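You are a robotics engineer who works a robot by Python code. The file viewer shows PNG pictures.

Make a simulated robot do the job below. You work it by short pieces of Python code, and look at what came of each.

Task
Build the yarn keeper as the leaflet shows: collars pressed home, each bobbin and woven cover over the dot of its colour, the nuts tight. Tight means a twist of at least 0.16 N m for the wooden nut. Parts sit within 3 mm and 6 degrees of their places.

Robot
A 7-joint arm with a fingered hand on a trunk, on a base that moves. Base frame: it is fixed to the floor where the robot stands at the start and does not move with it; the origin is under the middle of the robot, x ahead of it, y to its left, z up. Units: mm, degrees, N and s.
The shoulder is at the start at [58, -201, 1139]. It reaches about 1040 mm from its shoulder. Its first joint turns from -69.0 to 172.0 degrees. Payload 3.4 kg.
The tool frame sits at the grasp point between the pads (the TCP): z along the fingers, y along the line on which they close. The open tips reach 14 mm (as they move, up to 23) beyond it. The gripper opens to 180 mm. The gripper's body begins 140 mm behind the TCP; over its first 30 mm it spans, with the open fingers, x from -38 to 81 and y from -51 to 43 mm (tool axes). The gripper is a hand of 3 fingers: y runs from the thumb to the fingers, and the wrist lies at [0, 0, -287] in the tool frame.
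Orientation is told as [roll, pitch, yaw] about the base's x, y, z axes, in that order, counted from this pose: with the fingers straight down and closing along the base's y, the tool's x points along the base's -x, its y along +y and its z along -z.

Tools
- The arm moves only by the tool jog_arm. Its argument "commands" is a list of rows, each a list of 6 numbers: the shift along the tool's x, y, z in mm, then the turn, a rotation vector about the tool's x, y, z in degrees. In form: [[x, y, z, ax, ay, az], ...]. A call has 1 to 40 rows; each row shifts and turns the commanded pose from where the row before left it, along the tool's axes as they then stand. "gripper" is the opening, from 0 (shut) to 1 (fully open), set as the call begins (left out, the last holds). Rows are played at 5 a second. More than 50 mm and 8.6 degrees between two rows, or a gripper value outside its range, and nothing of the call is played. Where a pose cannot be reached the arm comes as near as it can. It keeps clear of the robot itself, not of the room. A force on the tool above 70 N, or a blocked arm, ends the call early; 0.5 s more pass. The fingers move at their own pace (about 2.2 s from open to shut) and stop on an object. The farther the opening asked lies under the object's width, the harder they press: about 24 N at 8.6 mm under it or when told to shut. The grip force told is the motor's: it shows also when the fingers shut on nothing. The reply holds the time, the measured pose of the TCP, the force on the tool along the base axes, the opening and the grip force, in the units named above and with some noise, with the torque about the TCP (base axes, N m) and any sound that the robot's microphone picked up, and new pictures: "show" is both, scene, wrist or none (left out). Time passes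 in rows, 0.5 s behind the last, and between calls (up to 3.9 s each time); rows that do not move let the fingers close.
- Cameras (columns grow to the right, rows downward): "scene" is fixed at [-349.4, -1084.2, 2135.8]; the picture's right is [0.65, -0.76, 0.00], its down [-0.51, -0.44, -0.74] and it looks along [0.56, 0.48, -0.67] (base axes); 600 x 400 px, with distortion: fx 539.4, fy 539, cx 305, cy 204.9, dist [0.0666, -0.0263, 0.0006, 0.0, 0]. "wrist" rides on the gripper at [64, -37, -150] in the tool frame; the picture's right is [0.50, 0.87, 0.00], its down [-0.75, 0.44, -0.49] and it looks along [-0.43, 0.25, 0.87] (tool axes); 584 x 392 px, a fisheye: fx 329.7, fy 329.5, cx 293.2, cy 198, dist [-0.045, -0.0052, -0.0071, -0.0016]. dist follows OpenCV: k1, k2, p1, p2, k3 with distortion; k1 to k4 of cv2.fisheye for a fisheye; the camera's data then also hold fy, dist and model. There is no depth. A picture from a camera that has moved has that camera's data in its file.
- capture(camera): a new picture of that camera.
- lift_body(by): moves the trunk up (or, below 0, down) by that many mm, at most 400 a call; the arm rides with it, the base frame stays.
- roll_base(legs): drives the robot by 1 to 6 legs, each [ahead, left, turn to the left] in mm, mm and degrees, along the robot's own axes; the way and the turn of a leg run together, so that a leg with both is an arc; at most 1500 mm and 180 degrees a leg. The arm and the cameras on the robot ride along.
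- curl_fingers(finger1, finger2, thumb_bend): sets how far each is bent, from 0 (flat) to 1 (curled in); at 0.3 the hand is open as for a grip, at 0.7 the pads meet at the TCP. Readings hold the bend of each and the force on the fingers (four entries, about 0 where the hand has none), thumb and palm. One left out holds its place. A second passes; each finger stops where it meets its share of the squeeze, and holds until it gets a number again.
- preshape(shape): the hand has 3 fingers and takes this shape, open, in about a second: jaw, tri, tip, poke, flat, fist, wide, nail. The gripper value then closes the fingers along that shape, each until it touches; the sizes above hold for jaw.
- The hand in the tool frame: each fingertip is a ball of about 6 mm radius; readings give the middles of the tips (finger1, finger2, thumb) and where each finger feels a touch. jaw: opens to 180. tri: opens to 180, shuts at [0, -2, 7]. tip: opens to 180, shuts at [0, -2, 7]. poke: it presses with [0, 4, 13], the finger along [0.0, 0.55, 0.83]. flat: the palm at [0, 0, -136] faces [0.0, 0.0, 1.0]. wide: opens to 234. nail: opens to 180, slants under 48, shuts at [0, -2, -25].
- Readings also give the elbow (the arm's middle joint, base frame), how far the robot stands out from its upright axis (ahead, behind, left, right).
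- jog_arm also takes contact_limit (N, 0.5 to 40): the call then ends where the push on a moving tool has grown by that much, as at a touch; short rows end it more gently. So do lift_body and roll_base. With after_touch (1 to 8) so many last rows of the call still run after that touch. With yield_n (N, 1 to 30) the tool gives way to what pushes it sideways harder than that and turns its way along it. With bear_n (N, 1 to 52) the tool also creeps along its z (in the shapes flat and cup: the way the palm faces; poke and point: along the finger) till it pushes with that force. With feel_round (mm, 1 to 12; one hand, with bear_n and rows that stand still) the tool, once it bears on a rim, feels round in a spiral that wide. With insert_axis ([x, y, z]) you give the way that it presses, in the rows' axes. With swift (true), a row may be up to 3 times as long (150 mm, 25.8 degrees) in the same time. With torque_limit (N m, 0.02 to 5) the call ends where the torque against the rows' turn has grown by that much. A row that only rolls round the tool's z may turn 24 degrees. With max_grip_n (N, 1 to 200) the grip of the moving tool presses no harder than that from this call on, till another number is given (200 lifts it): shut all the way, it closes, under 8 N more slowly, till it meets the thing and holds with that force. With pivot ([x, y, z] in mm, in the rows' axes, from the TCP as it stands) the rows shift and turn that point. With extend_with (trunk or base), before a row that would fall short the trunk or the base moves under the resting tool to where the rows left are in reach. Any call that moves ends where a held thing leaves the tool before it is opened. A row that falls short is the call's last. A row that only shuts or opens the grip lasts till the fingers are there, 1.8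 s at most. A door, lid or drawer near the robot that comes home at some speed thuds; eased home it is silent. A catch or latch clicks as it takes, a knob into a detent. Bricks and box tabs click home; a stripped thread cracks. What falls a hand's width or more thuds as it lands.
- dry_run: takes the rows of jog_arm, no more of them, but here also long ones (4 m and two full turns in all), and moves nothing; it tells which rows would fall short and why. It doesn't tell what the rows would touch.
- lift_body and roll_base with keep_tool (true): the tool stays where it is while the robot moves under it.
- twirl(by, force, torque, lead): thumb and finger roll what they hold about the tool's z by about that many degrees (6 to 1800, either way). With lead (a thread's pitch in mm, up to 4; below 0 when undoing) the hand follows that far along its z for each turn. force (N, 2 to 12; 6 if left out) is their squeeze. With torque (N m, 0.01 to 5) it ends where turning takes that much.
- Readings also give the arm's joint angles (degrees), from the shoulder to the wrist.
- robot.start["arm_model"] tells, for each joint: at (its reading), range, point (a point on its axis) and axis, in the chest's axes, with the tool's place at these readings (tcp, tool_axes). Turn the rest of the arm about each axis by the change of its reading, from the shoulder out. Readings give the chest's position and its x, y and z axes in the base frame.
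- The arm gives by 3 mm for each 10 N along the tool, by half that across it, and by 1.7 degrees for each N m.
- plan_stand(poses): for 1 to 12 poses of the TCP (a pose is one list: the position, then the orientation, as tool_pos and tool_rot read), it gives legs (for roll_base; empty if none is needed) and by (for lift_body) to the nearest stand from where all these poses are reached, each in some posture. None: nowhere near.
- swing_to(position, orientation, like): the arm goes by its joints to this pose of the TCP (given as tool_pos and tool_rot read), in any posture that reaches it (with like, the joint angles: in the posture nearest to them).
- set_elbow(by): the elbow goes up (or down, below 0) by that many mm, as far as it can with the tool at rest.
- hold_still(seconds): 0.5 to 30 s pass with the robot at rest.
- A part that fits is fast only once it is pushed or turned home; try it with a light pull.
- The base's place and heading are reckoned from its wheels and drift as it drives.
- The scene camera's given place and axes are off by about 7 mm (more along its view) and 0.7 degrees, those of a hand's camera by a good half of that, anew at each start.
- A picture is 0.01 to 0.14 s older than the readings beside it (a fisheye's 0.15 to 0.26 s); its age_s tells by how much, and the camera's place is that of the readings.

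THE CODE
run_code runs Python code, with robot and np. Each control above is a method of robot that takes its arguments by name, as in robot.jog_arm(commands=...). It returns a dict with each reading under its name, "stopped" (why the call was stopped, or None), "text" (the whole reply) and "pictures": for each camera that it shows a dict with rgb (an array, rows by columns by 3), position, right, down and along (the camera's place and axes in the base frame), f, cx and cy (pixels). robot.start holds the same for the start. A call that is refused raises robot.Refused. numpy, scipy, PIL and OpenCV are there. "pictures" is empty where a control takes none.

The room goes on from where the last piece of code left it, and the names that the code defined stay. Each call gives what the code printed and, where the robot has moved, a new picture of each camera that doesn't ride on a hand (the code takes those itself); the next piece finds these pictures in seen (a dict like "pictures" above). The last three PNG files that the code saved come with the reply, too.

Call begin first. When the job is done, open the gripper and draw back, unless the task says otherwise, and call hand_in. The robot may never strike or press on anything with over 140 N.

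Request:
begin()

```text
The code runs in /workdir/runs/start0.
clock: 0.0
tool_pos: [317.3, -367.3, 1017.0]
tool_rot: [0.1, 0.1, 0.1]
ft_force: [-0.1, 0.1, 0.7]
wrist_torque: [-0.02, 0.0, -0.04]
opening: 179.7
finger_force: 0.1
shape: jaw
bend: [0.3, 0.3, 0.3]
finger forces: [0.0, 0.0, 0.0, 0.1, 0.0, 0.0]
fingertips: [[83.1, 47.9, 7.2], [-82.5, 47.8, 7.2], [0.4, -95.8, 7.1]]
joint angles: [-0.8, 89.6, 37.8, 124.5, -72.7, 114.5, 128.0]
elbow: [84.2, -586.2, 1151.5]
trunk travel left (down, up): [-248.0, 295.0]
robot x, y, heading: [-0.3, 1.1, 0.1]
stands out: [415.0, 255.0, 236.0, 664.0]
chest position: [41.3, -6.1, 1140.8]
chest axes: [[0.9917, 0.0007, -0.1286], [0.0, 1.0, 0.0058], [0.1286, -0.0058, 0.9917]]
at 0 s; pictures: scene
```

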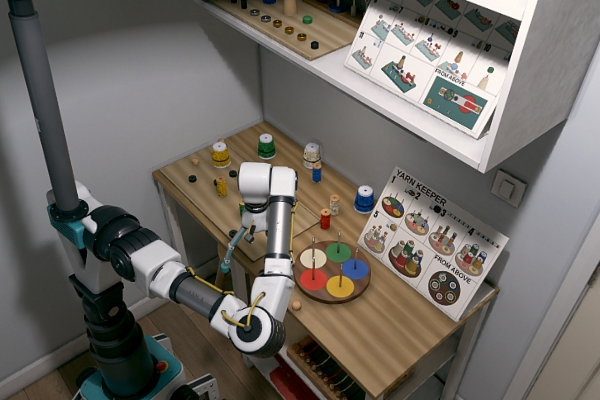

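```python
import numpy as np, cv2
from PIL import Image
print(robot.start.keys())
print(robot.start['arm_model'])
r=robot.capture(camera='wrist'); print(r['text'])
p=r['pictures']['wrist']; print({k:v for k,v in p.items() if k!='rgb'})
Image.fromarray(p['rgb']).resize((1168,784),Image.LANCZOS).save('w.png')
s=robot.capture(camera='scene')['pictures']['scene']; print({k:v for k,v in s.items() if k!='rgb'})
Image.fromarray(s['rgb']).crop((140,110,520,400)).resize((1520,1160),Image.LANCZOS).save('s.png')
```

```text
dict_keys(['stopped', 'text', 'clock', 'tool_pos', 'tool_rot', 'ft_force', 'wrist_torque', 'opening', 'finger_force', 'shape', 'bend', 'finger forces', 'fingertips', 'joint angles', 'elbow', 'trunk travel left (down, up)', 'robot x, y, heading', 'stands out', 'chest position', 'chest axes', 'pictures', 'arm_model'])
{'at': [-0.84, 89.59, 37.8, 124.52, -72.69, 114.48, 128.05], 'range': [[-66.0, 170.0], [-23.0, 147.0], [-147.0, 147.0], [2.0, 144.0], [-164.0, 164.0], [-115.0, 115.0], [-172.0, 172.0]], 'point': [[17.5, -119.4, 1.1], [17.4, -194.4, 1.5], [17.3, -309.8, 1.3], [42.7, -579.2, 20.3], [132.0, -541.4, 87.8], [250.4, -352.6, 202.1], [257.4, -353.2, 147.6]], 'axis': [[-0.0007, -1.0, 0.0058], [-0.9999, 0.0008, 0.0125], [-0.0008, -1.0, -0.0015], [-0.6029, -0.0007, 0.7978], [0.6578, 0.5655, 0.4976], [-0.6104, 0.7872, -0.0876], [0.129, -0.0104, -0.9916]], 'slides': [False, False, False, False, False, False, False], 'tcp': [287.4, -355.6, -82.7], 'tool_axes': [[-0.9916, -0.0004, -0.129], [0.001, 0.9999, -0.0104], [0.129, -0.0104, -0.9916]]}
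taken
{'position': array([ 254. , -403.5, 1166.6]), 'right': array([-0.5   ,  0.866 ,  0.0013]), 'down': array([0.7541, 0.4346, 0.4923]), 'along': array([ 0.4259,  0.2471, -0.8704]), 'f': 329.7, 'cx': 293.2, 'cy': 198.0, 'fy': 329.5, 'dist': array([-0.045 , -0.0052, -0.0071, -0.0016]), 'model': 'fisheye', 'age_s': 0.214}
{'position': array([ -349.4, -1084.2,  2135.8]), 'right': array([ 0.6501, -0.7598,  0.    ]), 'down': array([-0.5116, -0.4377, -0.7394]), 'along': array([ 0.5618,  0.4807, -0.6733]), 'f': 539.4, 'cx': 305.0, 'cy': 204.9, 'fy': 539.0, 'dist': array([ 0.0666, -0.0263,  0.0006,  0.    ,  0.    ]), 'model': 'radial', 'age_s': 0.047}
at 0 s; pictures: w.png, s.png
```

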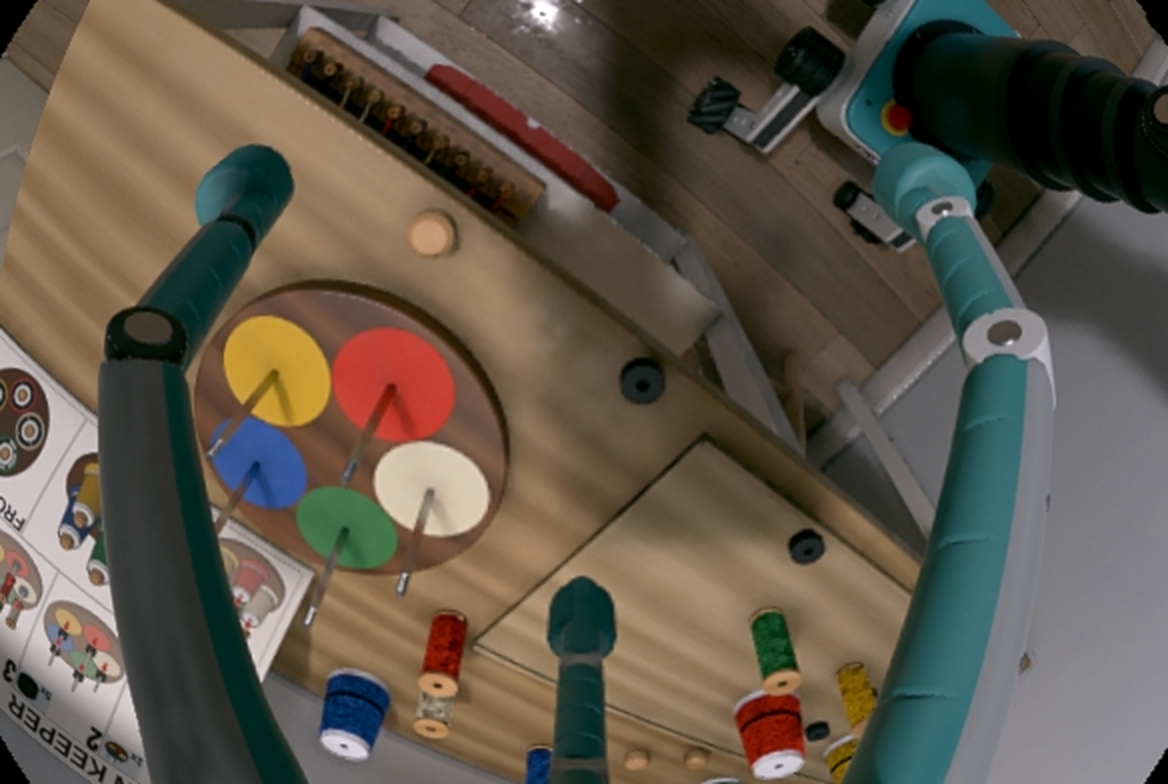

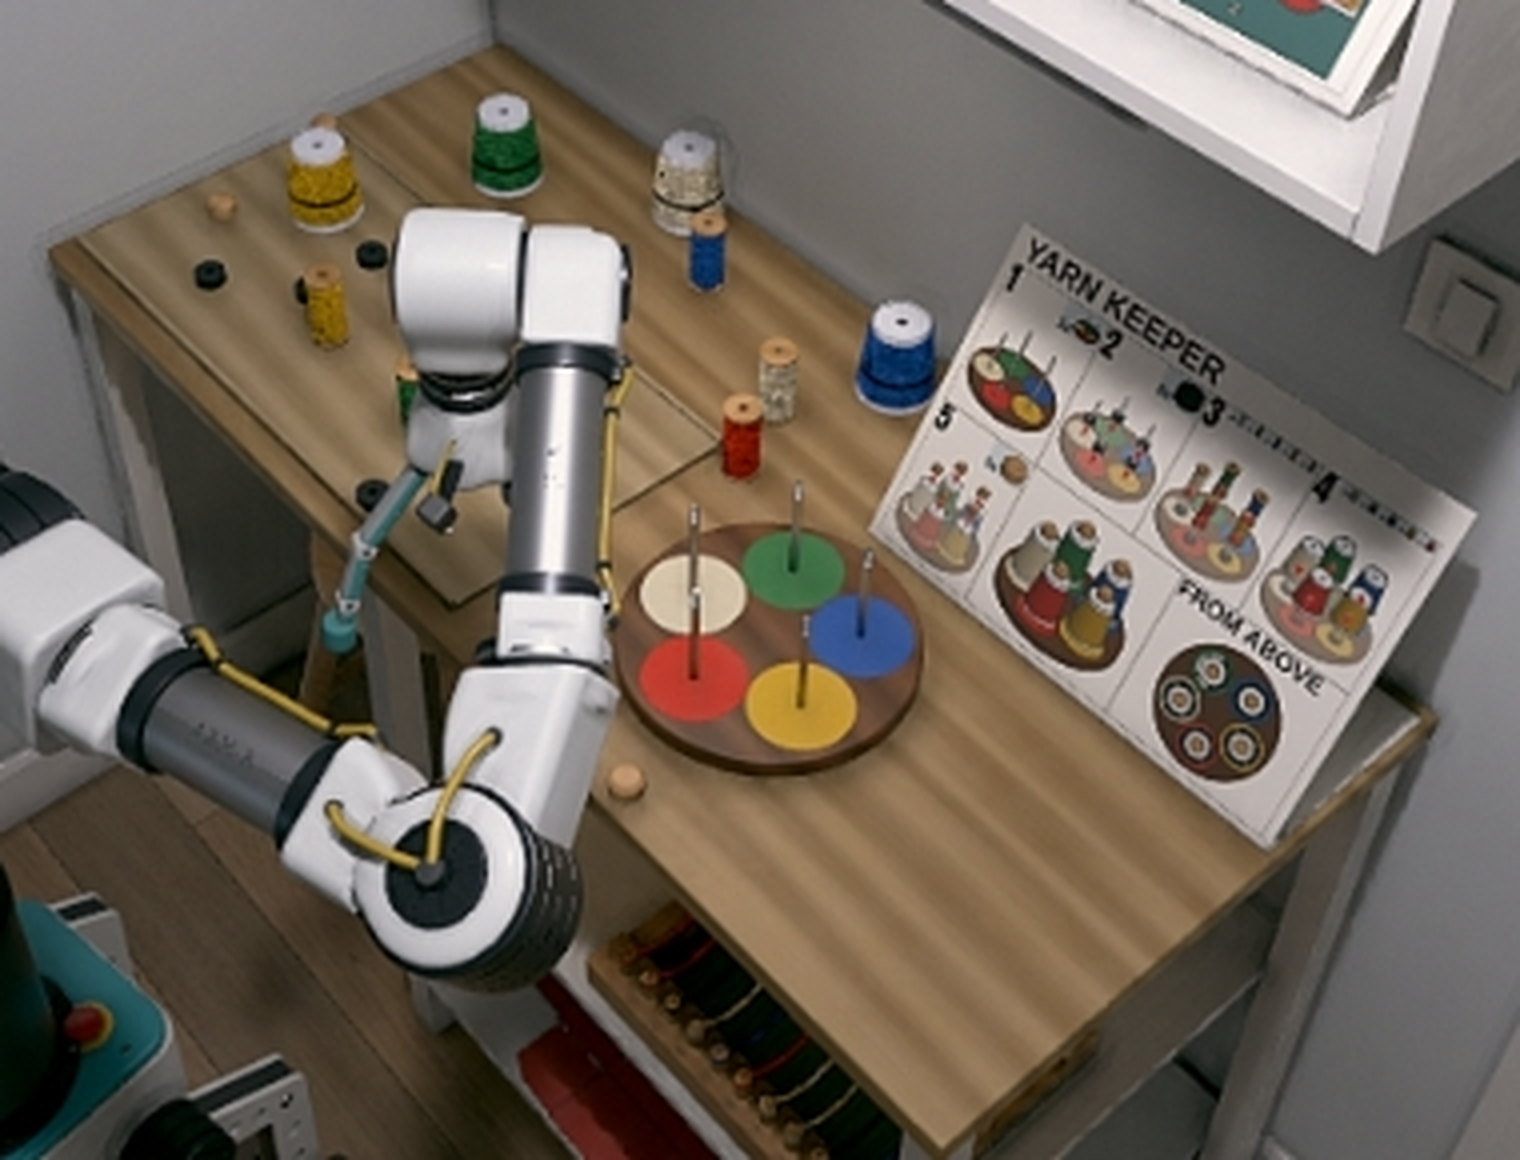

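```python
lib = r'''
import numpy as np, cv2, time, pickle
from PIL import Image, ImageDraw
from scipy.spatial.transform import Rotation as Rot
from scipy.optimize import least_squares
np.set_printoptions(precision=2, suppress=True, linewidth=160)
R0=np.diag([-1.,1,-1])
def rpy2R(r): return Rot.from_euler('xyz',r,degrees=True).as_matrix()@R0
def R2rpy(R): return Rot.from_matrix(R@R0).as_euler('xyz',degrees=True)
def camK(c): return np.array([[c['f'],0,c['cx']],[0,c['fy'],c['cy']],[0,0,1.]])
def camR(c):
    M=np.array([c['right'],c['down'],c['along']],float).T
    u,s,v=np.linalg.svd(M); return u@v
def ray(c,uv):
    uv=np.array(uv,float).reshape(-1,1,2)
    if c['model']=='fisheye': n=cv2.fisheye.undistortPoints(uv,camK(c),np.array(c['dist'],float))
    else: n=cv2.undistortPoints(uv,camK(c),np.array(c['dist'],float))
    n=n.reshape(-1,2); d=np.c_[n,np.ones(len(n))]@camR(c).T
    d/=np.linalg.norm(d,axis=1)[:,None]
    return d[0] if len(d)==1 else d
def proj(c,P):
    P=np.array(P,float); one=P.ndim==1; P=P.reshape(-1,3)
    q=(P-np.array(c['position']))@camR(c)
    if c['model']=='fisheye':
        r=np.hypot(q[:,0],q[:,1])+1e-12; th=np.arctan2(r,q[:,2]); k=c['dist']
        td=th*(1+k[0]*th**2+k[1]*th**4+k[2]*th**6+k[3]*th**8)
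        uv=np.c_[c['f']*td*q[:,0]/r+c['cx'],c['fy']*td*q[:,1]/r+c['cy']]
    else:
        uv=cv2.projectPoints(q.reshape(-1,1,3),np.zeros(3),np.zeros(3),camK(c),np.array(c['dist'],float))[0].reshape(-1,2)
    return uv[0] if one else uv
def onz(c,uv,z):
    d=ray(c,uv); p=np.array(c['position'],float)
    if d.ndim==1: return p+d*(z-p[2])/d[2]
    return p+d*((z-p[2])/d[:,2])[:,None]
def tri(obs):
    A=np.zeros((3,3)); b=np.zeros(3)
    for c,uv in obs:
        d=ray(c,uv); M=np.eye(3)-np.outer(d,d); A+=M; b+=M@np.array(c['position'])
    P=np.linalg.solve(A,b)
    return P,[round(float(np.linalg.norm(proj(c,P)-uv)),2) for c,uv in obs]
'''
open('lib0.py','w').write(lib); exec(lib)
S0=s; W0=p
def sp(x,y): return (140+(x+.5)/4-.5,110+(y+.5)/4-.5)
def wp(x,y): return ((x+.5)/2-.5,(y+.5)/2-.5)
for n,a,b in [('red base',(694,679),(392,386)),('yel base',(802,706),(275,372)),('blue base',(862,635),(256,464)),('green base',(794,570),(345,530)),('white base',(694,595),(430,490)),
  ('red top',(696,592),(347,477)),('green top',(799,484),(308,622)),('white top',(695,507),(402,592)),('nut',(626,778),(431,233)),('redbob',(742,406),(438,685)),('whitebob',(778,349),(432,727)),('bluecov',(901,321),(345,745)),('corner',(722,444),(474,649)),('corner2',(452,605),(705,437))]:
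    print(n,*tri([(S0,sp(*a)),(W0,wp(*b))]))
```

```text
red base [ 465.36 -412.46  856.79] [3.27, 8.73]
yel base [ 507.3  -484.64  840.66] [3.74, 9.03]
blue base [ 594.61 -478.42  835.72] [4.54, 9.93]
green base [ 613.27 -398.18  837.17] [4.61, 10.1]
white base [ 528.36 -361.18  854.67] [4.31, 10.68]
red top [ 472.11 -409.41  940.41] [4.54, 14.07]
green top [ 624.51 -394.55  921.27] [5.41, 12.78]
white top [ 545.82 -352.37  929.64] [5.25, 14.06]
nut [ 369.08 -430.16  855.26] [1.65, 4.8]
redbob [ 715.75 -270.93  864.35] [5.49, 10.92]
whitebob [ 803.58 -244.16  854.83] [5.57, 10.07]
bluecov [ 895.74 -309.67  863.58] [5.51, 9.26]
corner [ 716.73 -246.75  807.86] [4.28, 8.14]
corner2 [ 325.68 -317.94 1003.92] [1.1, 5.09]
at 0 s; pictures: none, as the robot has not moved
```

```python
Image.fromarray(S0['rgb']).resize((1500,1000),Image.LANCZOS).save('s.png')
for z in (780,810,840):
    print(z,[onz(S0,sp(*a),z).round() for a in [(50,250),(497,45),(1435,715),(945,1148)]])
def onx(c,uv,x):
    d=ray(c,uv); p=np.array(c['position'],float); return p+d*(x-p[0])/d[0]
for x in (850,900,950):
    b=onx(S0,(565,121),x); print(b, onz(S0,(483,173),b[2]), onz(S0,(200,3),b[2]))
```

```text
780 [array([534., 472., 780.]), array([1088.,  389.,  780.]), array([ 882., -836.,  780.]), array([ 327., -754.,  780.])]
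810 [array([514., 438., 810.]), array([1057.,  357.,  810.]), array([ 854., -842.,  810.]), array([ 312., -761.,  810.])]
840 [array([495., 403., 840.]), array([1025.,  324.,  840.]), array([ 827., -847.,  840.]), array([ 297., -768.,  840.])]
[ 850.   -847.92 1428.45] [ 554.69 -795.04 1428.45] [ 760.59  314.93 1428.45]
[ 900.   -838.07 1398.96] [ 592.38 -782.99 1398.96] [ 806.86  373.26 1398.96]
[ 950.   -828.22 1369.48] [ 630.07 -770.94 1369.48] [ 853.14  431.59 1369.48]
at 0 s; pictures: s.png
```

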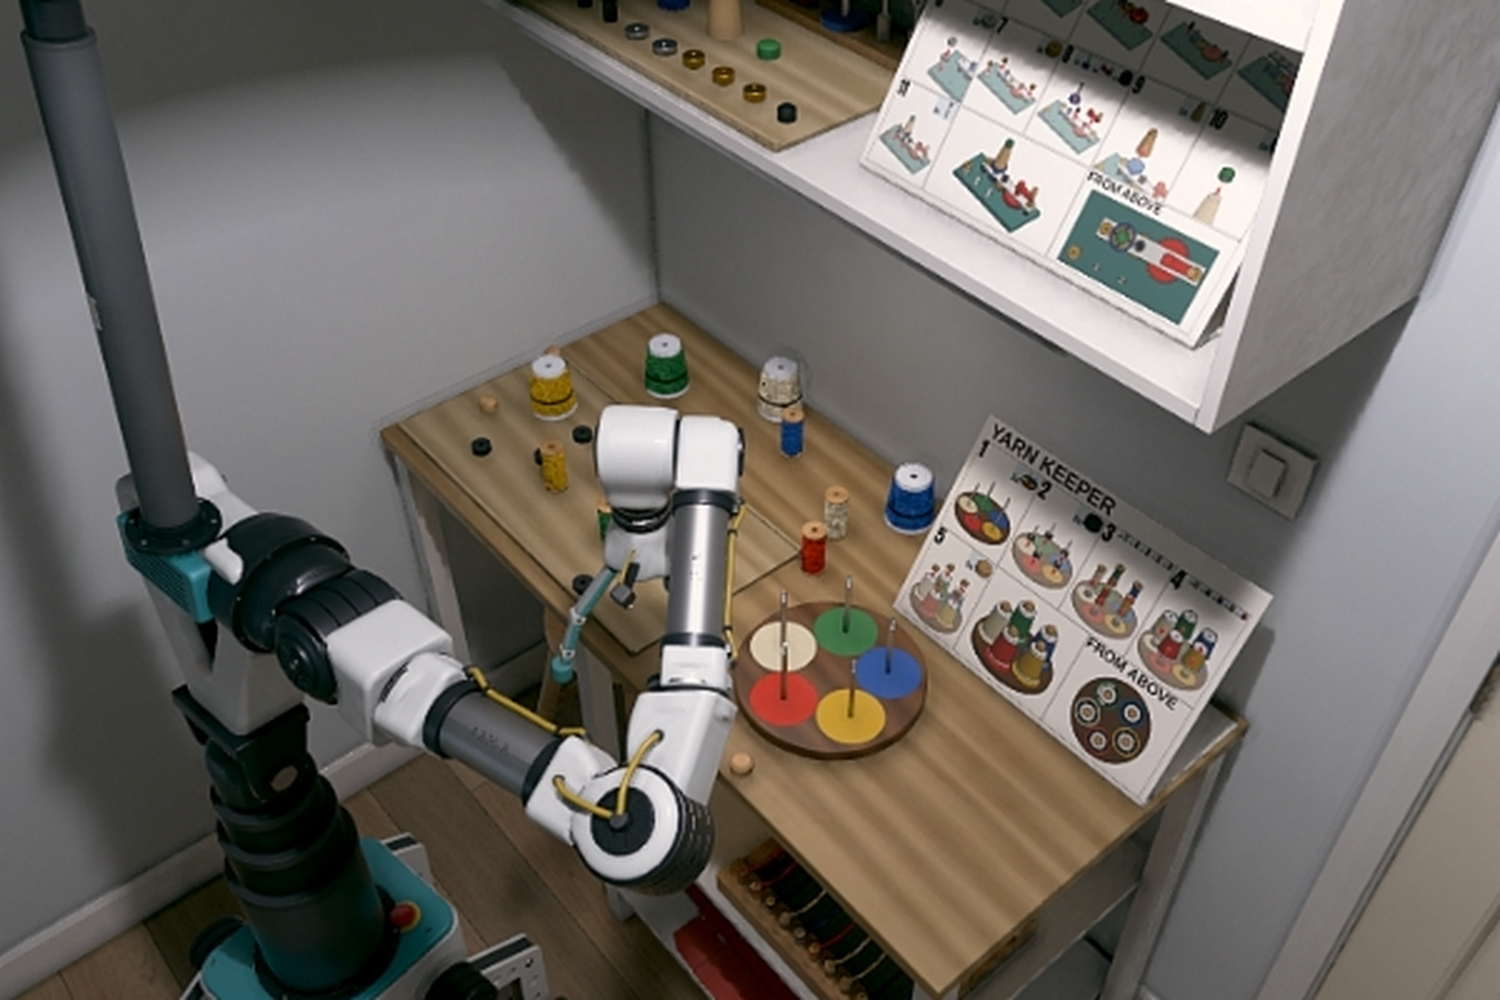

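```python
lib1 = r'''
LAST={}
VIEWS=[]
def upd(r):
    if 'tool_pos' in r and r['tool_pos'] is not None:
        LAST.update({k:v for k,v in r.items() if k!='pictures'})
    return r
def pose(): return np.array(LAST['tool_pos'],float), rpy2R(LAST['tool_rot'])
def brief(r,extra=()):
    print('t',r.get('clock'),'pos',r.get('tool_pos'),'rot',r.get('tool_rot'),'F',r.get('ft_force'),'T',r.get('wrist_torque'),'open',r.get('opening'),'gf',r.get('finger_force'),'| stop:',r.get('stopped'),*[ (k,r.get(k)) for k in extra])
    known=('clock','tool_pos','tool_rot','ft_force','wrist_torque','opening','finger_force','shape','bend','finger forces','fingertips','joint angles','elbow','trunk travel','robot x','stands out','chest ')
    for l in r['text'].split('\n'):
        if l.strip() and not l.startswith(known) and l.strip() not in ('done','moved','taken'): print('   >>',l)
def mkrows(p0,Ra,p1,Rb,step=30,astep=7):
    rv=Rot.from_matrix(Ra.T@Rb).as_rotvec(); ang=np.degrees(np.linalg.norm(rv))
    n=max(1,int(np.ceil(max(np.linalg.norm(p1-p0)/step,ang/astep))))
    rows=[]; R=Ra
    for i in range(n):
        d=R.T@(p1-p0)/n
        rows.append([float(x) for x in np.r_[d,np.degrees(rv)/n]])
        R=R@Rot.from_rotvec(rv/n).as_matrix()
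    return rows
Z6=[0,0,0,0,0,0]
def jog(rows,v=True,**k):
    r=upd(robot.jog_arm(commands=[[float(x) for x in q] for q in rows],**k))
    if v: brief(r)
    return r
def toR(rot,Ra):
    if rot is None: return Ra
    rot=np.array(rot,float)
    return rot if rot.ndim==2 else rpy2R(rot)
def goto(p,rot=None,step=30,astep=7,v=True,**k):
    p0,Ra=pose(); Rb=toR(rot,Ra); p=np.array(p,float)
    rows=mkrows(p0,Ra,p,Rb,step,astep)
    for i in range(0,len(rows),40):
        r=jog(rows[i:i+40],v=False,**k)
        if r['stopped']: break
    if v or r['stopped']: brief(r,('joint angles',))
    return r
def dry(p,rot=None,step=45,astep=8):
    p0,Ra=pose(); Rb=toR(rot,Ra)
    rows=mkrows(p0,Ra,np.array(p,float),Rb,step,astep)
    r=robot.dry_run(commands=rows[:40]); print(r['text']); return r
def still(t=0.5,v=False):
    r=upd(robot.hold_still(seconds=t))
    if v: brief(r)
    return r
def snap(name=None,scale=2):
    r=still(0.5)
    c=robot.capture(camera='wrist')['pictures']['wrist']
    c=dict(c); c['tp']=np.array(r['tool_pos'],float); c['tR']=rpy2R(r['tool_rot']); c['base']=r['robot x, y, heading']; c['tips']=r['fingertips']; c['q']=r['joint angles']
    VIEWS.append(c); c['id']=len(VIEWS)-1
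    if name: show(c,name,scale)
    return c
def show(c,name,scale=2,box=None,pts=None):
    im=Image.fromarray(c['rgb'])
    if box is None: box=(0,0,im.width,im.height)
    im=im.crop(box); im=im.resize((int(im.width*scale),int(im.height*scale)),Image.BICUBIC)
    if pts is not None:
        d=ImageDraw.Draw(im)
        for u,v in np.array(pts).reshape(-1,2):
            x=(u-box[0]+.5)*scale-.5; y=(v-box[1]+.5)*scale-.5
            d.ellipse([x-1.5,y-1.5,x+1.5,y+1.5],fill=(255,0,255))
    if name: im.save(name)
    return im
'''
open('lib1.py','w').write(lib1); exec(lib1)
r=still(); print(r['text'])
c=snap()
dry([400,-520,1017],[0,0,-30])
dry([480,-560,1000],[0,-25,-30])
r=robot.plan_stand(poses=[[450,-500,1000,0,0,0],[600,-400,850,0,0,0]]); print(r['text'])
```

```text
clock: 0.5
tool_pos: [316.9, -367.2, 1016.7]
tool_rot: [0.1, 0.2, 0.1]
ft_force: [0.6, -0.2, 0.0]
mean force: [0.12, -0.23, 0.04]
wrist_torque: [-0.01, 0.0, 0.03]
opening: 179.7
finger_force: 0.1
shape: jaw
bend: [0.3, 0.3, 0.3]
finger forces: [0.0, 0.0, 0.1, 0.1, 0.1, 0.0]
fingertips: [[83.1, 47.9, 7.2], [-82.5, 47.8, 7.2], [0.4, -95.8, 7.1]]
joint angles: [-0.8, 89.5, 37.8, 124.6, -72.7, 114.5, 128.1]
elbow: [83.1, -587.3, 1150.2]
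trunk travel left (down, up): [-248.0, 295.0]
robot x, y, heading: [-0.3, 1.1, 0.1]
stands out: [415.0, 255.0, 236.0, 665.0]
chest position: [41.3, -6.1, 1140.8]
chest axes: [[0.9917, 0.0007, -0.1286], [0.0, 1.0, 0.0058], [0.1286, -0.0058, 0.9917]]
every row is in reach
fingertips at the last pose, as now bent (base frame): [[351.0, -436.0, 1012.0], [495.0, -519.0, 1012.0], [351.0, -602.0, 1012.0]]
every row is in reach
fingertips at the last pose, as now bent (base frame): [[440.0, -482.0, 961.0], [570.0, -557.0, 1031.0], [433.0, -644.0, 996.0]]
legs: []
by: 0.0
at 1 s; pictures: scene
```

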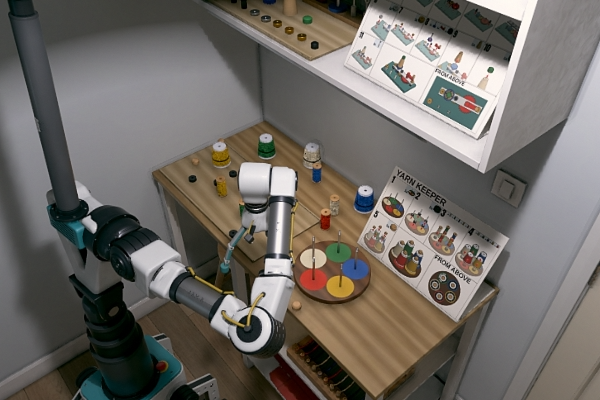

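```python
goto([380,-500,1030],[0,0,-30]); c1=snap('a.png')
goto([450,-560,1040],[0,-25,-30]); c2=snap('b.png')
```

```text
t 3.5 pos [334.3, -400.8, 1021.2] rot [0.1, 0.1, -8.3] F [-0.1, -0.3, 0.6] T [-0.07, 0.02, -0.01] open 179.7 gf 0.0 | stop: None ('joint angles', [-8.1, 86.8, 41.1, 119.5, -79.0, 115.1, 128.7])
   >> out of reach, approached as far as the arm can: row 2 (row 2: joint 1, 6 at its end (1 is at the shoulder); short by 19.0 mm and 4.0 degrees)
   >> joints allow a turn about the tool's z of: [0.0, -300.0]
t 6.1 pos [449.1, -561.0, 1040.6] rot [0.0, -25.1, -30.1] F [0.5, -0.4, 0.2] T [-0.04, 0.0, 0.0] open 179.7 gf 0.0 | stop: None ('joint angles', [-9.7, 78.7, 50.2, 108.3, -107.7, 106.1, 123.9])
   >> joints allow a turn about the tool's z of: [50.0, -290.0]
at 7 s; pictures: scene, a.png, b.png
```

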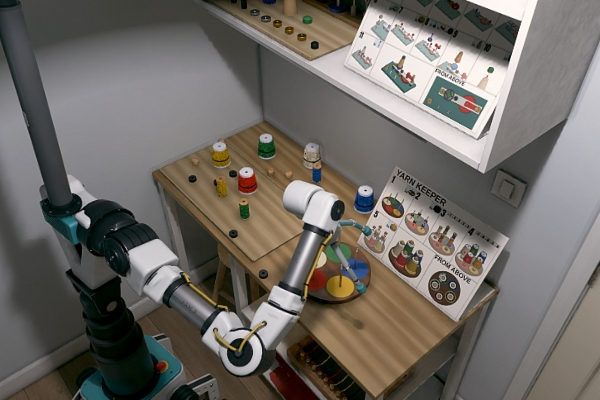

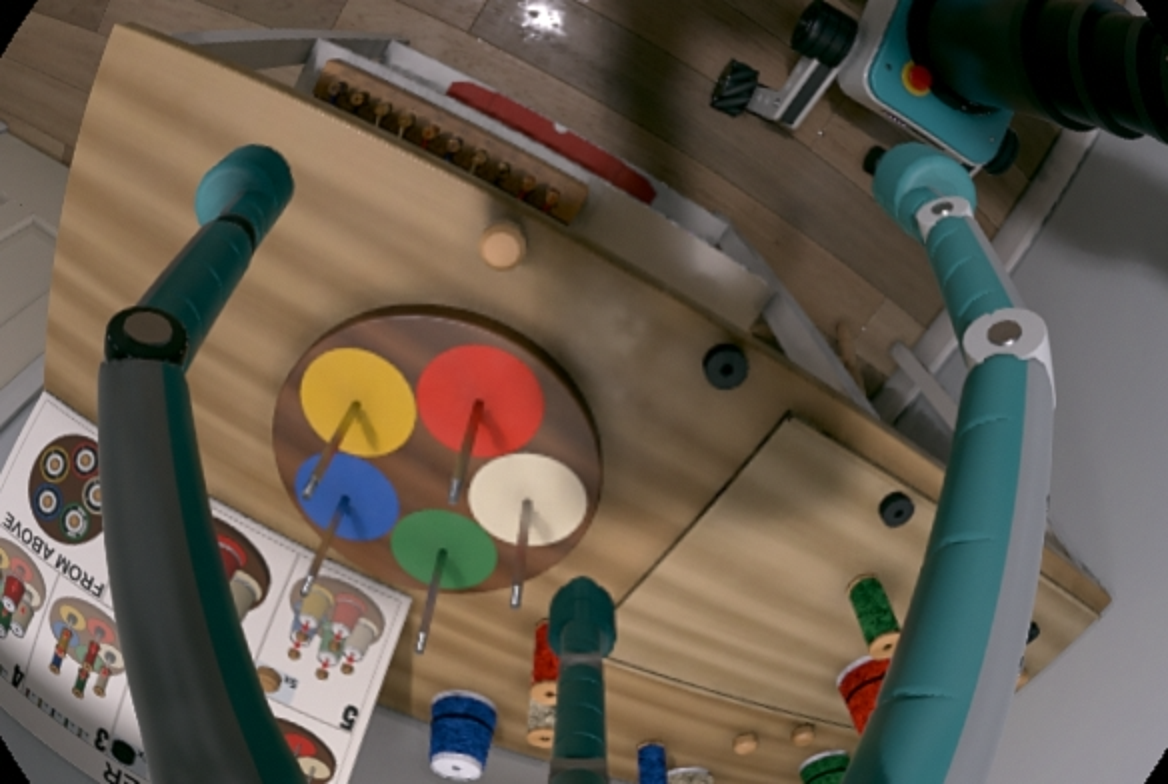

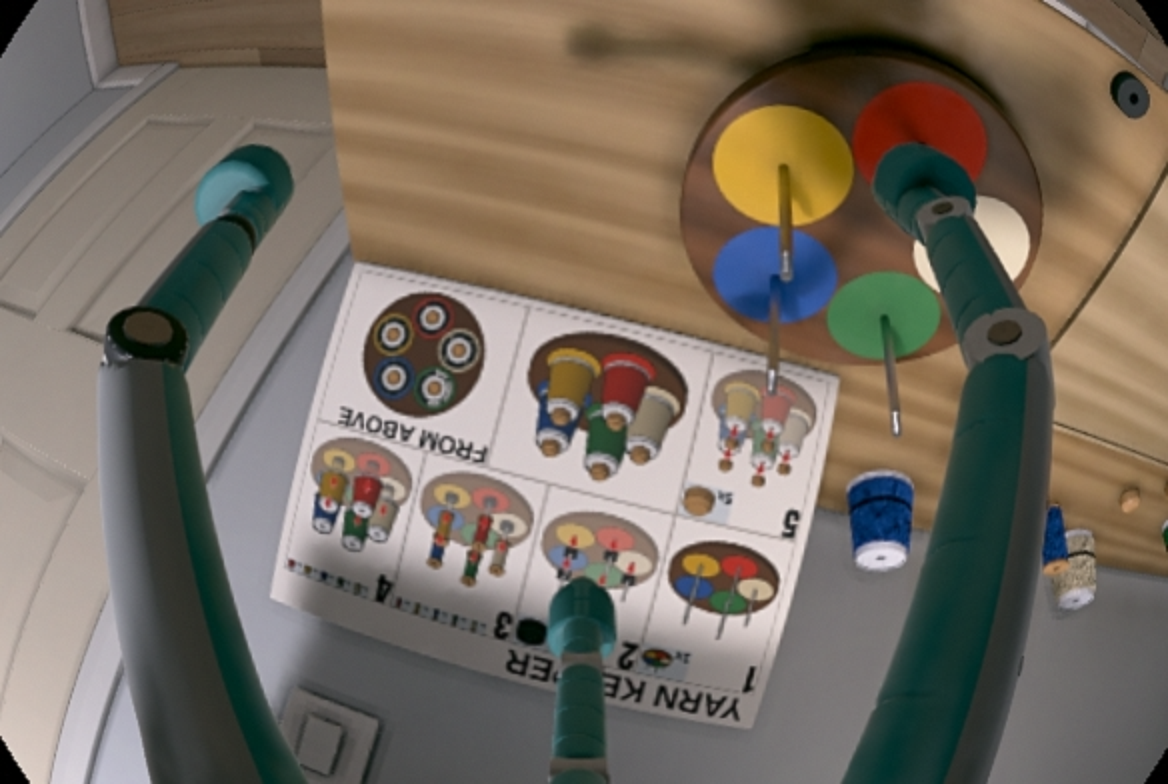

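```python
V0,V1,V2=VIEWS[0],VIEWS[1],VIEWS[2]
for n,o in [('yel base',[(V0,(275,372)),(V1,(358,403)),(V2,(783,167))]),
 ('blue base',[(V0,(256,464)),(V1,(346,498)),(V2,(775,277))]),
 ('green base',[(V0,(345,530)),(V1,(444,551)),(V2,(884,317))]),
 ('green top',[(V0,(308,622)),(V1,(421,649)),(V2,(897,433))]),
 ('yel top',[(V0,(212,455)),(V1,(307,495)),(V2,(787,275))]),
 ('blue cov',[(V0,(345,745)),(V1,(459,767)),(V2,(880,557))]),
 ('collar',[(V0,(642,381)),(V1,(726,367)),(V2,(1133,97))]),
 ('leaf BL',[(V0,(313,572)),(V1,(411,597)),(V2,(839,377))]),
 ('leaf BR',[(V1,(46,392)),(V2,(355,262))]),
 ]:
    print(n,*tri([(c,wp(*u)) for c,u in o]))
print(tri([(S0,sp(1027,224)),(V2,wp(751,728))]))
print(tri([(S0,sp(1476,515)),(V2,wp(271,598))]))
im=show(V2,None,5,(125,120,430,375)).rotate(180); im.save('a.png')
```

```text
yel base [ 532.65 -496.2   786.54] [0.54, 0.58, 1.23]
blue base [ 619.3  -489.22  790.53] [0.73, 0.55, 1.43]
green base [ 639.26 -402.54  791.67] [0.31, 0.71, 1.13]
green top [ 639.09 -402.59  894.36] [1.47, 0.94, 2.79]
yel top [ 533.52 -495.87  891.25] [1.43, 0.88, 2.13]
blue cov [ 901.26 -320.76  845.82] [0.93, 0.79, 1.77]
collar [ 414.06 -268.43  782.8 ] [1.06, 0.8, 1.59]
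leaf BL [ 727.69 -415.41  774.39] [0.54, 1.06, 1.69]
leaf BR [ 698.67 -866.91  736.53] [0.21, 0.22]
(array([ 892.49, -424.3 , 1044.25]), [4.45, 7.84])
(array([ 800.73, -837.69, 1052.14]), [4.81, 7.84])
at 7 s; pictures: a.png
```

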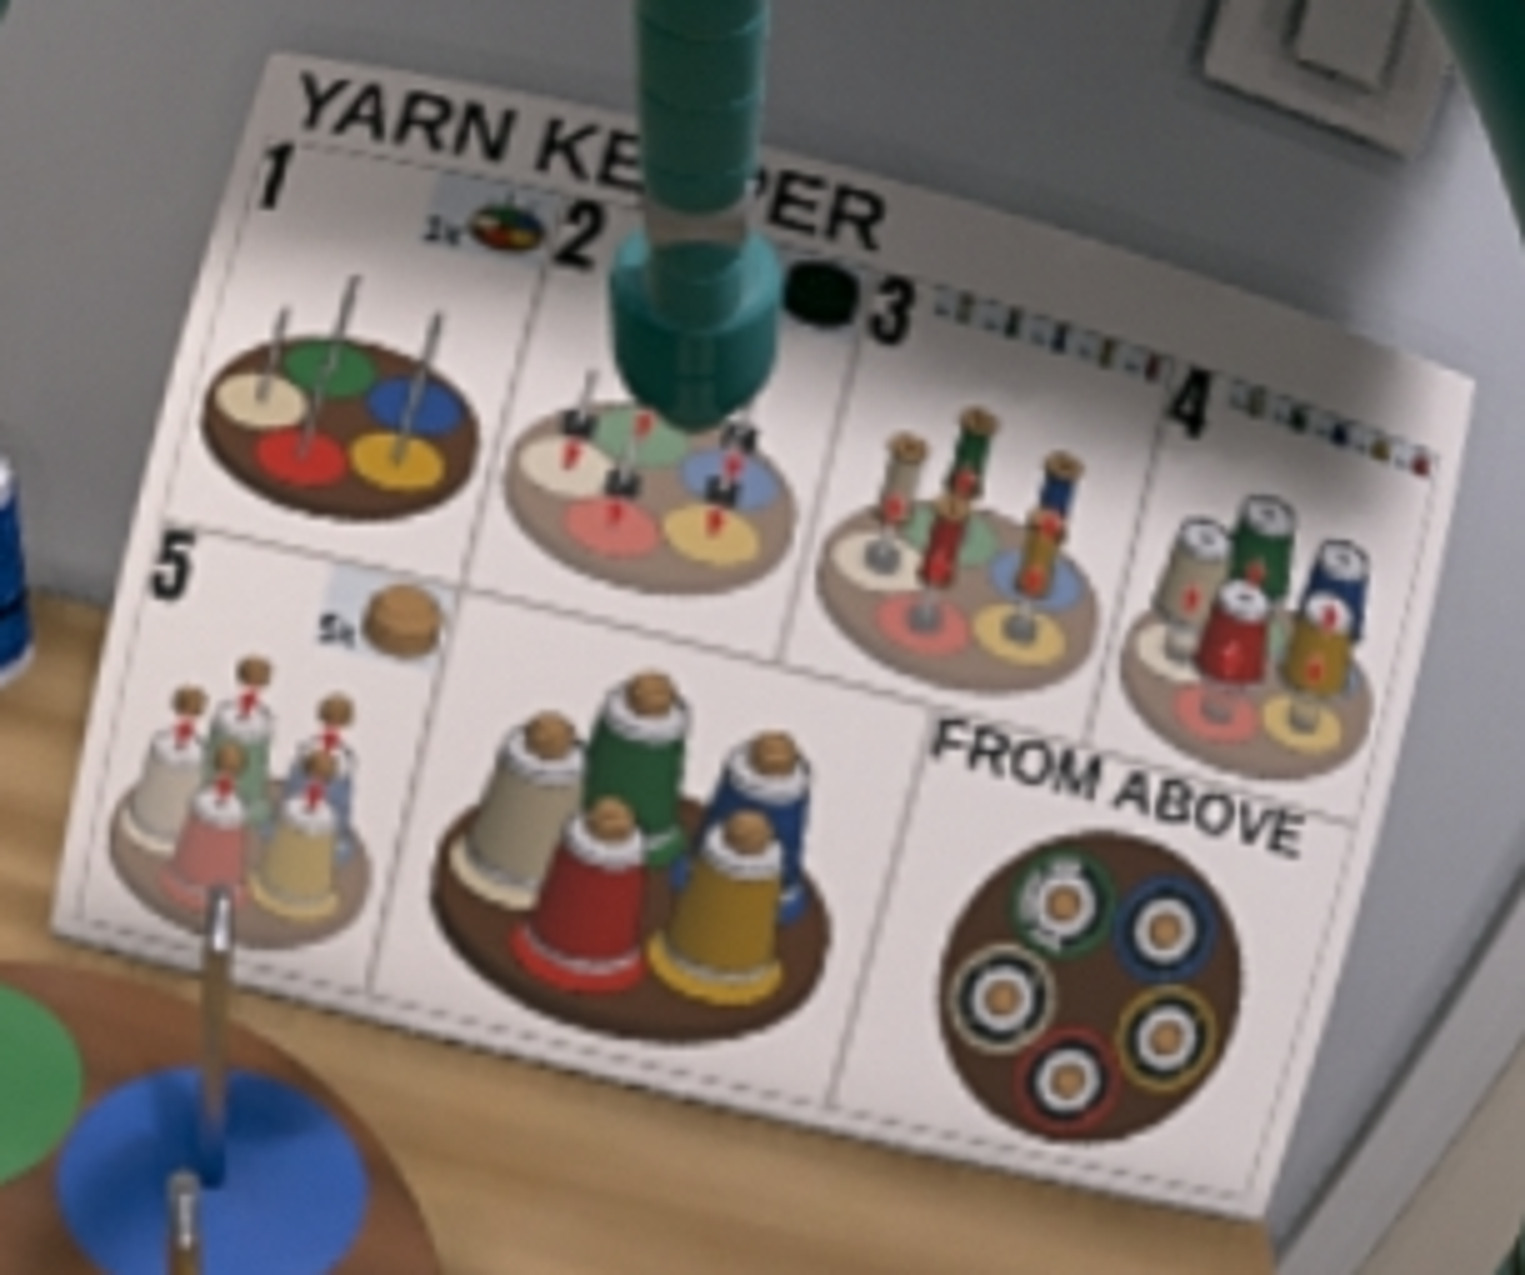

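```python
r=upd(robot.lift_body(by=150,keep_tool=True)); print(r['text'])
dry([680,-540,1000],[0,-30,-35])
goto([660,-540,1000],[0,-30,-35]); c=snap(); show(c,None,2.5).rotate(180).save('a.png')
goto([640,-680,1000],[0,-30,-35]); c=snap(); show(c,None,2.5).rotate(180).save('b.png')
```

```text
clock: 9.5
tool_pos: [448.5, -560.3, 1039.5]
tool_rot: [0.0, -25.1, -29.9]
ft_force: [-0.1, -1.1, -0.2]
wrist_torque: [0.0, -0.02, 0.03]
opening: 179.7
finger_force: 0.0
shape: jaw
bend: [0.3, 0.3, 0.3]
finger forces: [0.0, 0.0, 0.0, 0.0, 0.1, 0.0]
fingertips: [[83.1, 47.9, 7.2], [-82.5, 47.8, 7.2], [0.4, -95.8, 7.1]]
joint angles: [-21.7, 71.5, 38.5, 109.7, -117.4, 89.3, 125.5]
elbow: [6.1, -571.9, 1206.8]
trunk travel left (down, up): [-420.0, 122.0]
robot x, y, heading: [-0.3, 1.1, 0.1]
stands out: [550.0, 256.0, 236.0, 656.0]
chest position: [4.3, -8.5, 1313.4]
chest axes: [[0.9999, 0.0001, -0.0111], [0.0, 1.0, 0.0063], [0.0111, -0.0063, 0.9999]]
every row is in reach
fingertips at the last pose, as now bent (base frame): [[652.0, -463.0, 953.0], [770.0, -545.0, 1036.0], [628.0, -622.0, 995.0]]
t 12.5 pos [660.8, -541.1, 1000.3] rot [-0.1, -30.1, -35.1] F [-0.6, 0.4, 0.1] T [0.01, -0.04, -0.01] open 179.7 gf 0.1 | stop: None ('joint angles', [-54.7, 125.5, 26.3, 77.2, -89.1, 43.2, 147.2])
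   >> joints allow a turn about the tool's z of: [20.0, -310.0]
t 14.8 pos [639.5, -682.9, 1000.0] rot [0.0, -29.8, -35.1] F [0.4, -0.8, 0.3] T [0.0, 0.01, -0.01] open 179.7 gf 0.0 | stop: None ('joint angles', [-58.0, 115.6, 28.4, 62.3, -77.3, 41.4, 119.7])
   >> joints allow a turn about the tool's z of: [60.0, -290.0]
at 15 s; pictures: scene, a.png, b.png
```

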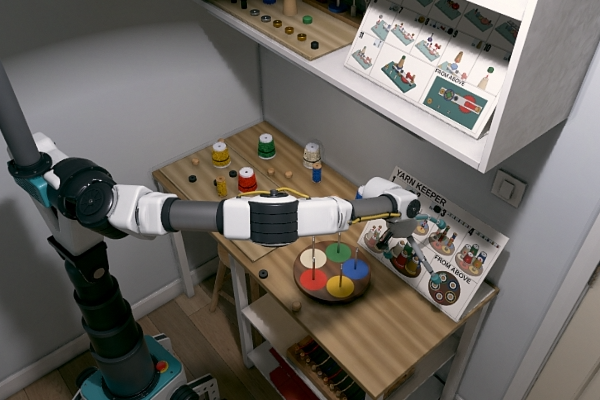

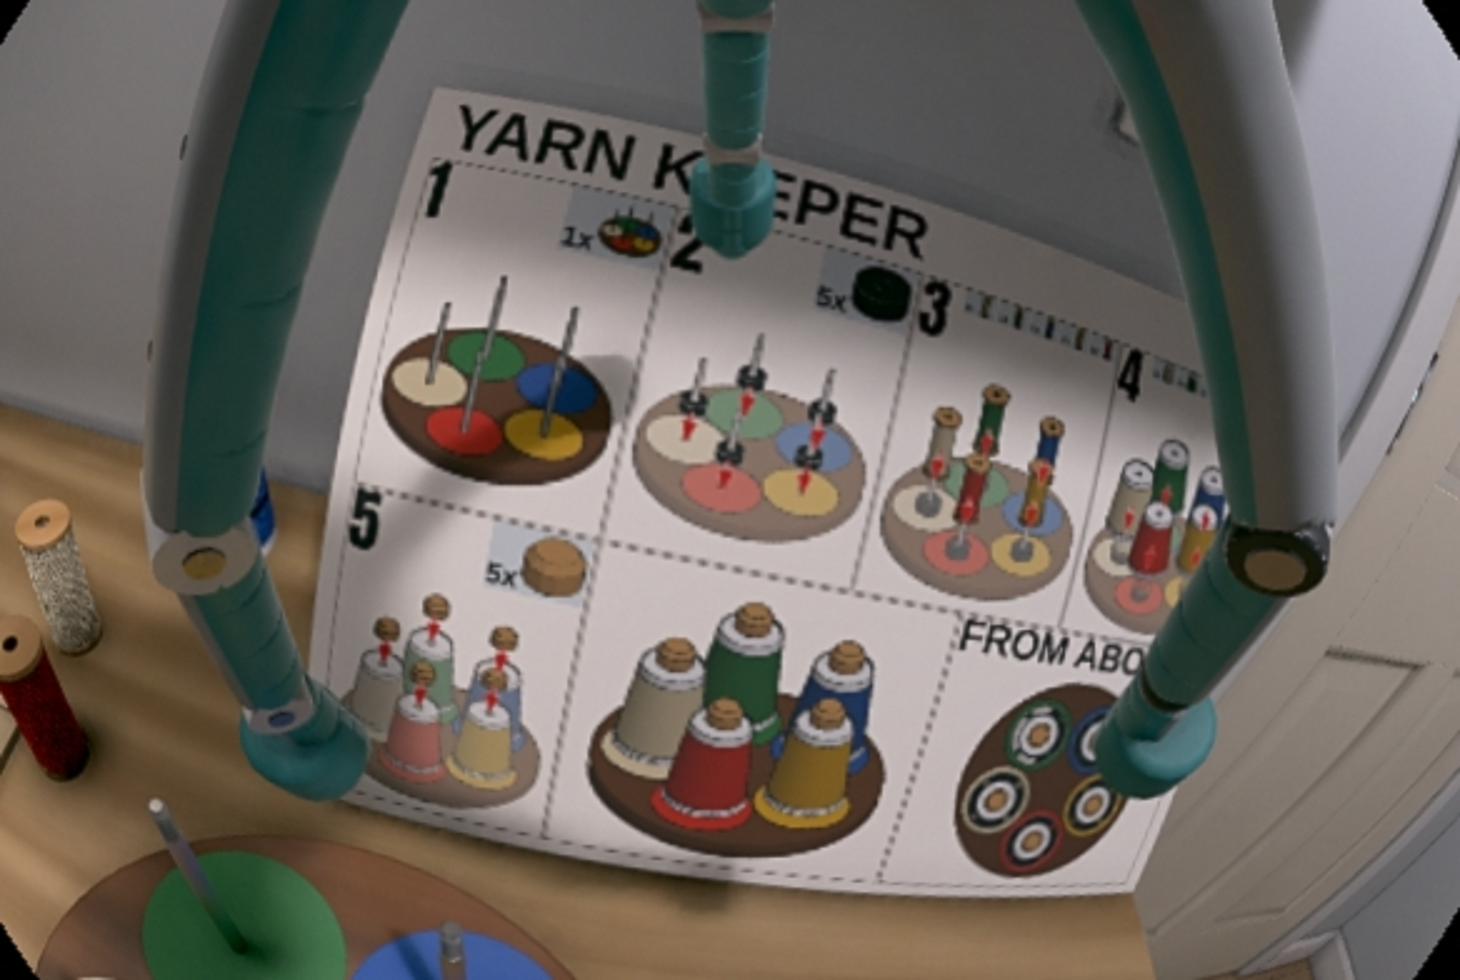

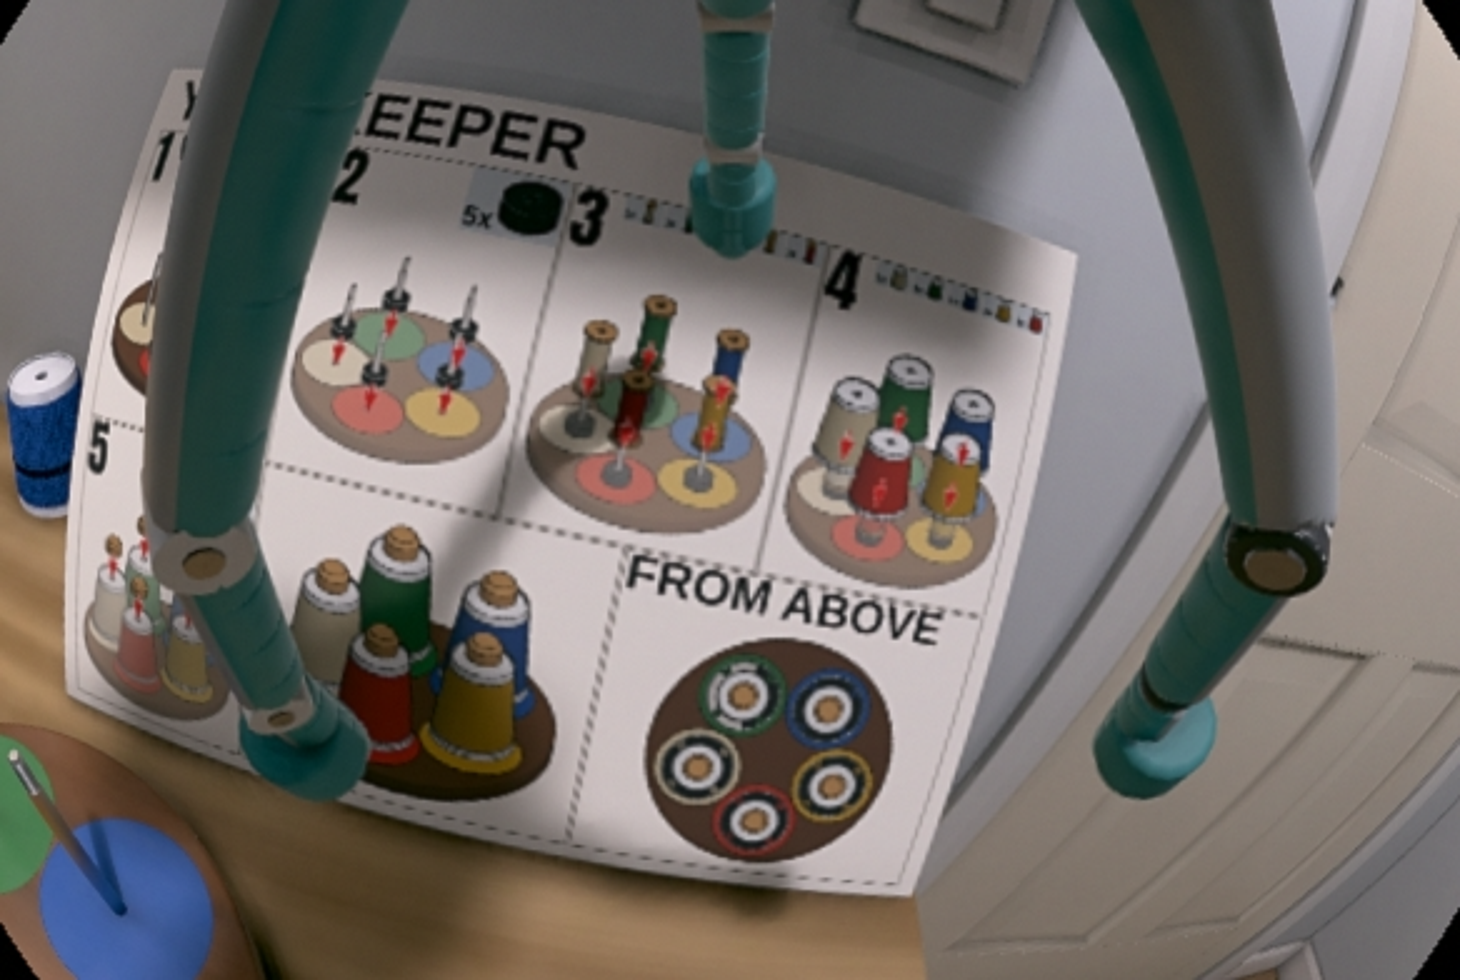

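```python
goto([520,-520,1000],[0,0,-30]); c=snap('a.png'); print(LAST['elbow'])
goto([560,-420,990],[0,15,10]); c=snap('b.png'); print(LAST['elbow'])
goto([540,-380,990],[0,0,80]); c=snap('c.png'); print(LAST['elbow'])
```

```text
t 17.3 pos [519.7, -517.8, 1001.0] rot [0.1, 0.0, -29.8] F [0.4, 0.0, -0.7] T [-0.01, -0.03, -0.04] open 179.7 gf 0.3 | stop: None ('joint angles', [-48.8, 116.1, 24.7, 77.1, -66.2, 68.1, 118.5])
   >> joints allow a turn about the tool's z of: [80.0, -290.0]
[179.9, -541.5, 1413.8]
t 19.9 pos [558.3, -420.6, 989.4] rot [0.2, 15.0, 10.1] F [0.1, -0.3, 0.1] T [0.01, -0.01, -0.02] open 179.7 gf 0.1 | stop: None ('joint angles', [-64.6, 137.5, 29.3, 63.1, -53.0, 78.5, 81.8])
   >> joints allow a turn about the tool's z of: [100.0, -250.0]
[301.1, -445.6, 1412.0]
t 23.7 pos [539.6, -379.6, 990.1] rot [0.1, 0.1, 80.1] F [-0.5, 0.0, -1.0] T [0.06, 0.04, -0.01] open 179.7 gf 0.1 | stop: None ('joint angles', [-54.9, 126.6, 30.9, 86.3, -66.1, 63.4, 26.6])
   >> joints allow a turn about the tool's z of: [160.0, -200.0]
[238.4, -498.9, 1431.4]
at 24 s; pictures: scene, a.png, b.png, c.png
```

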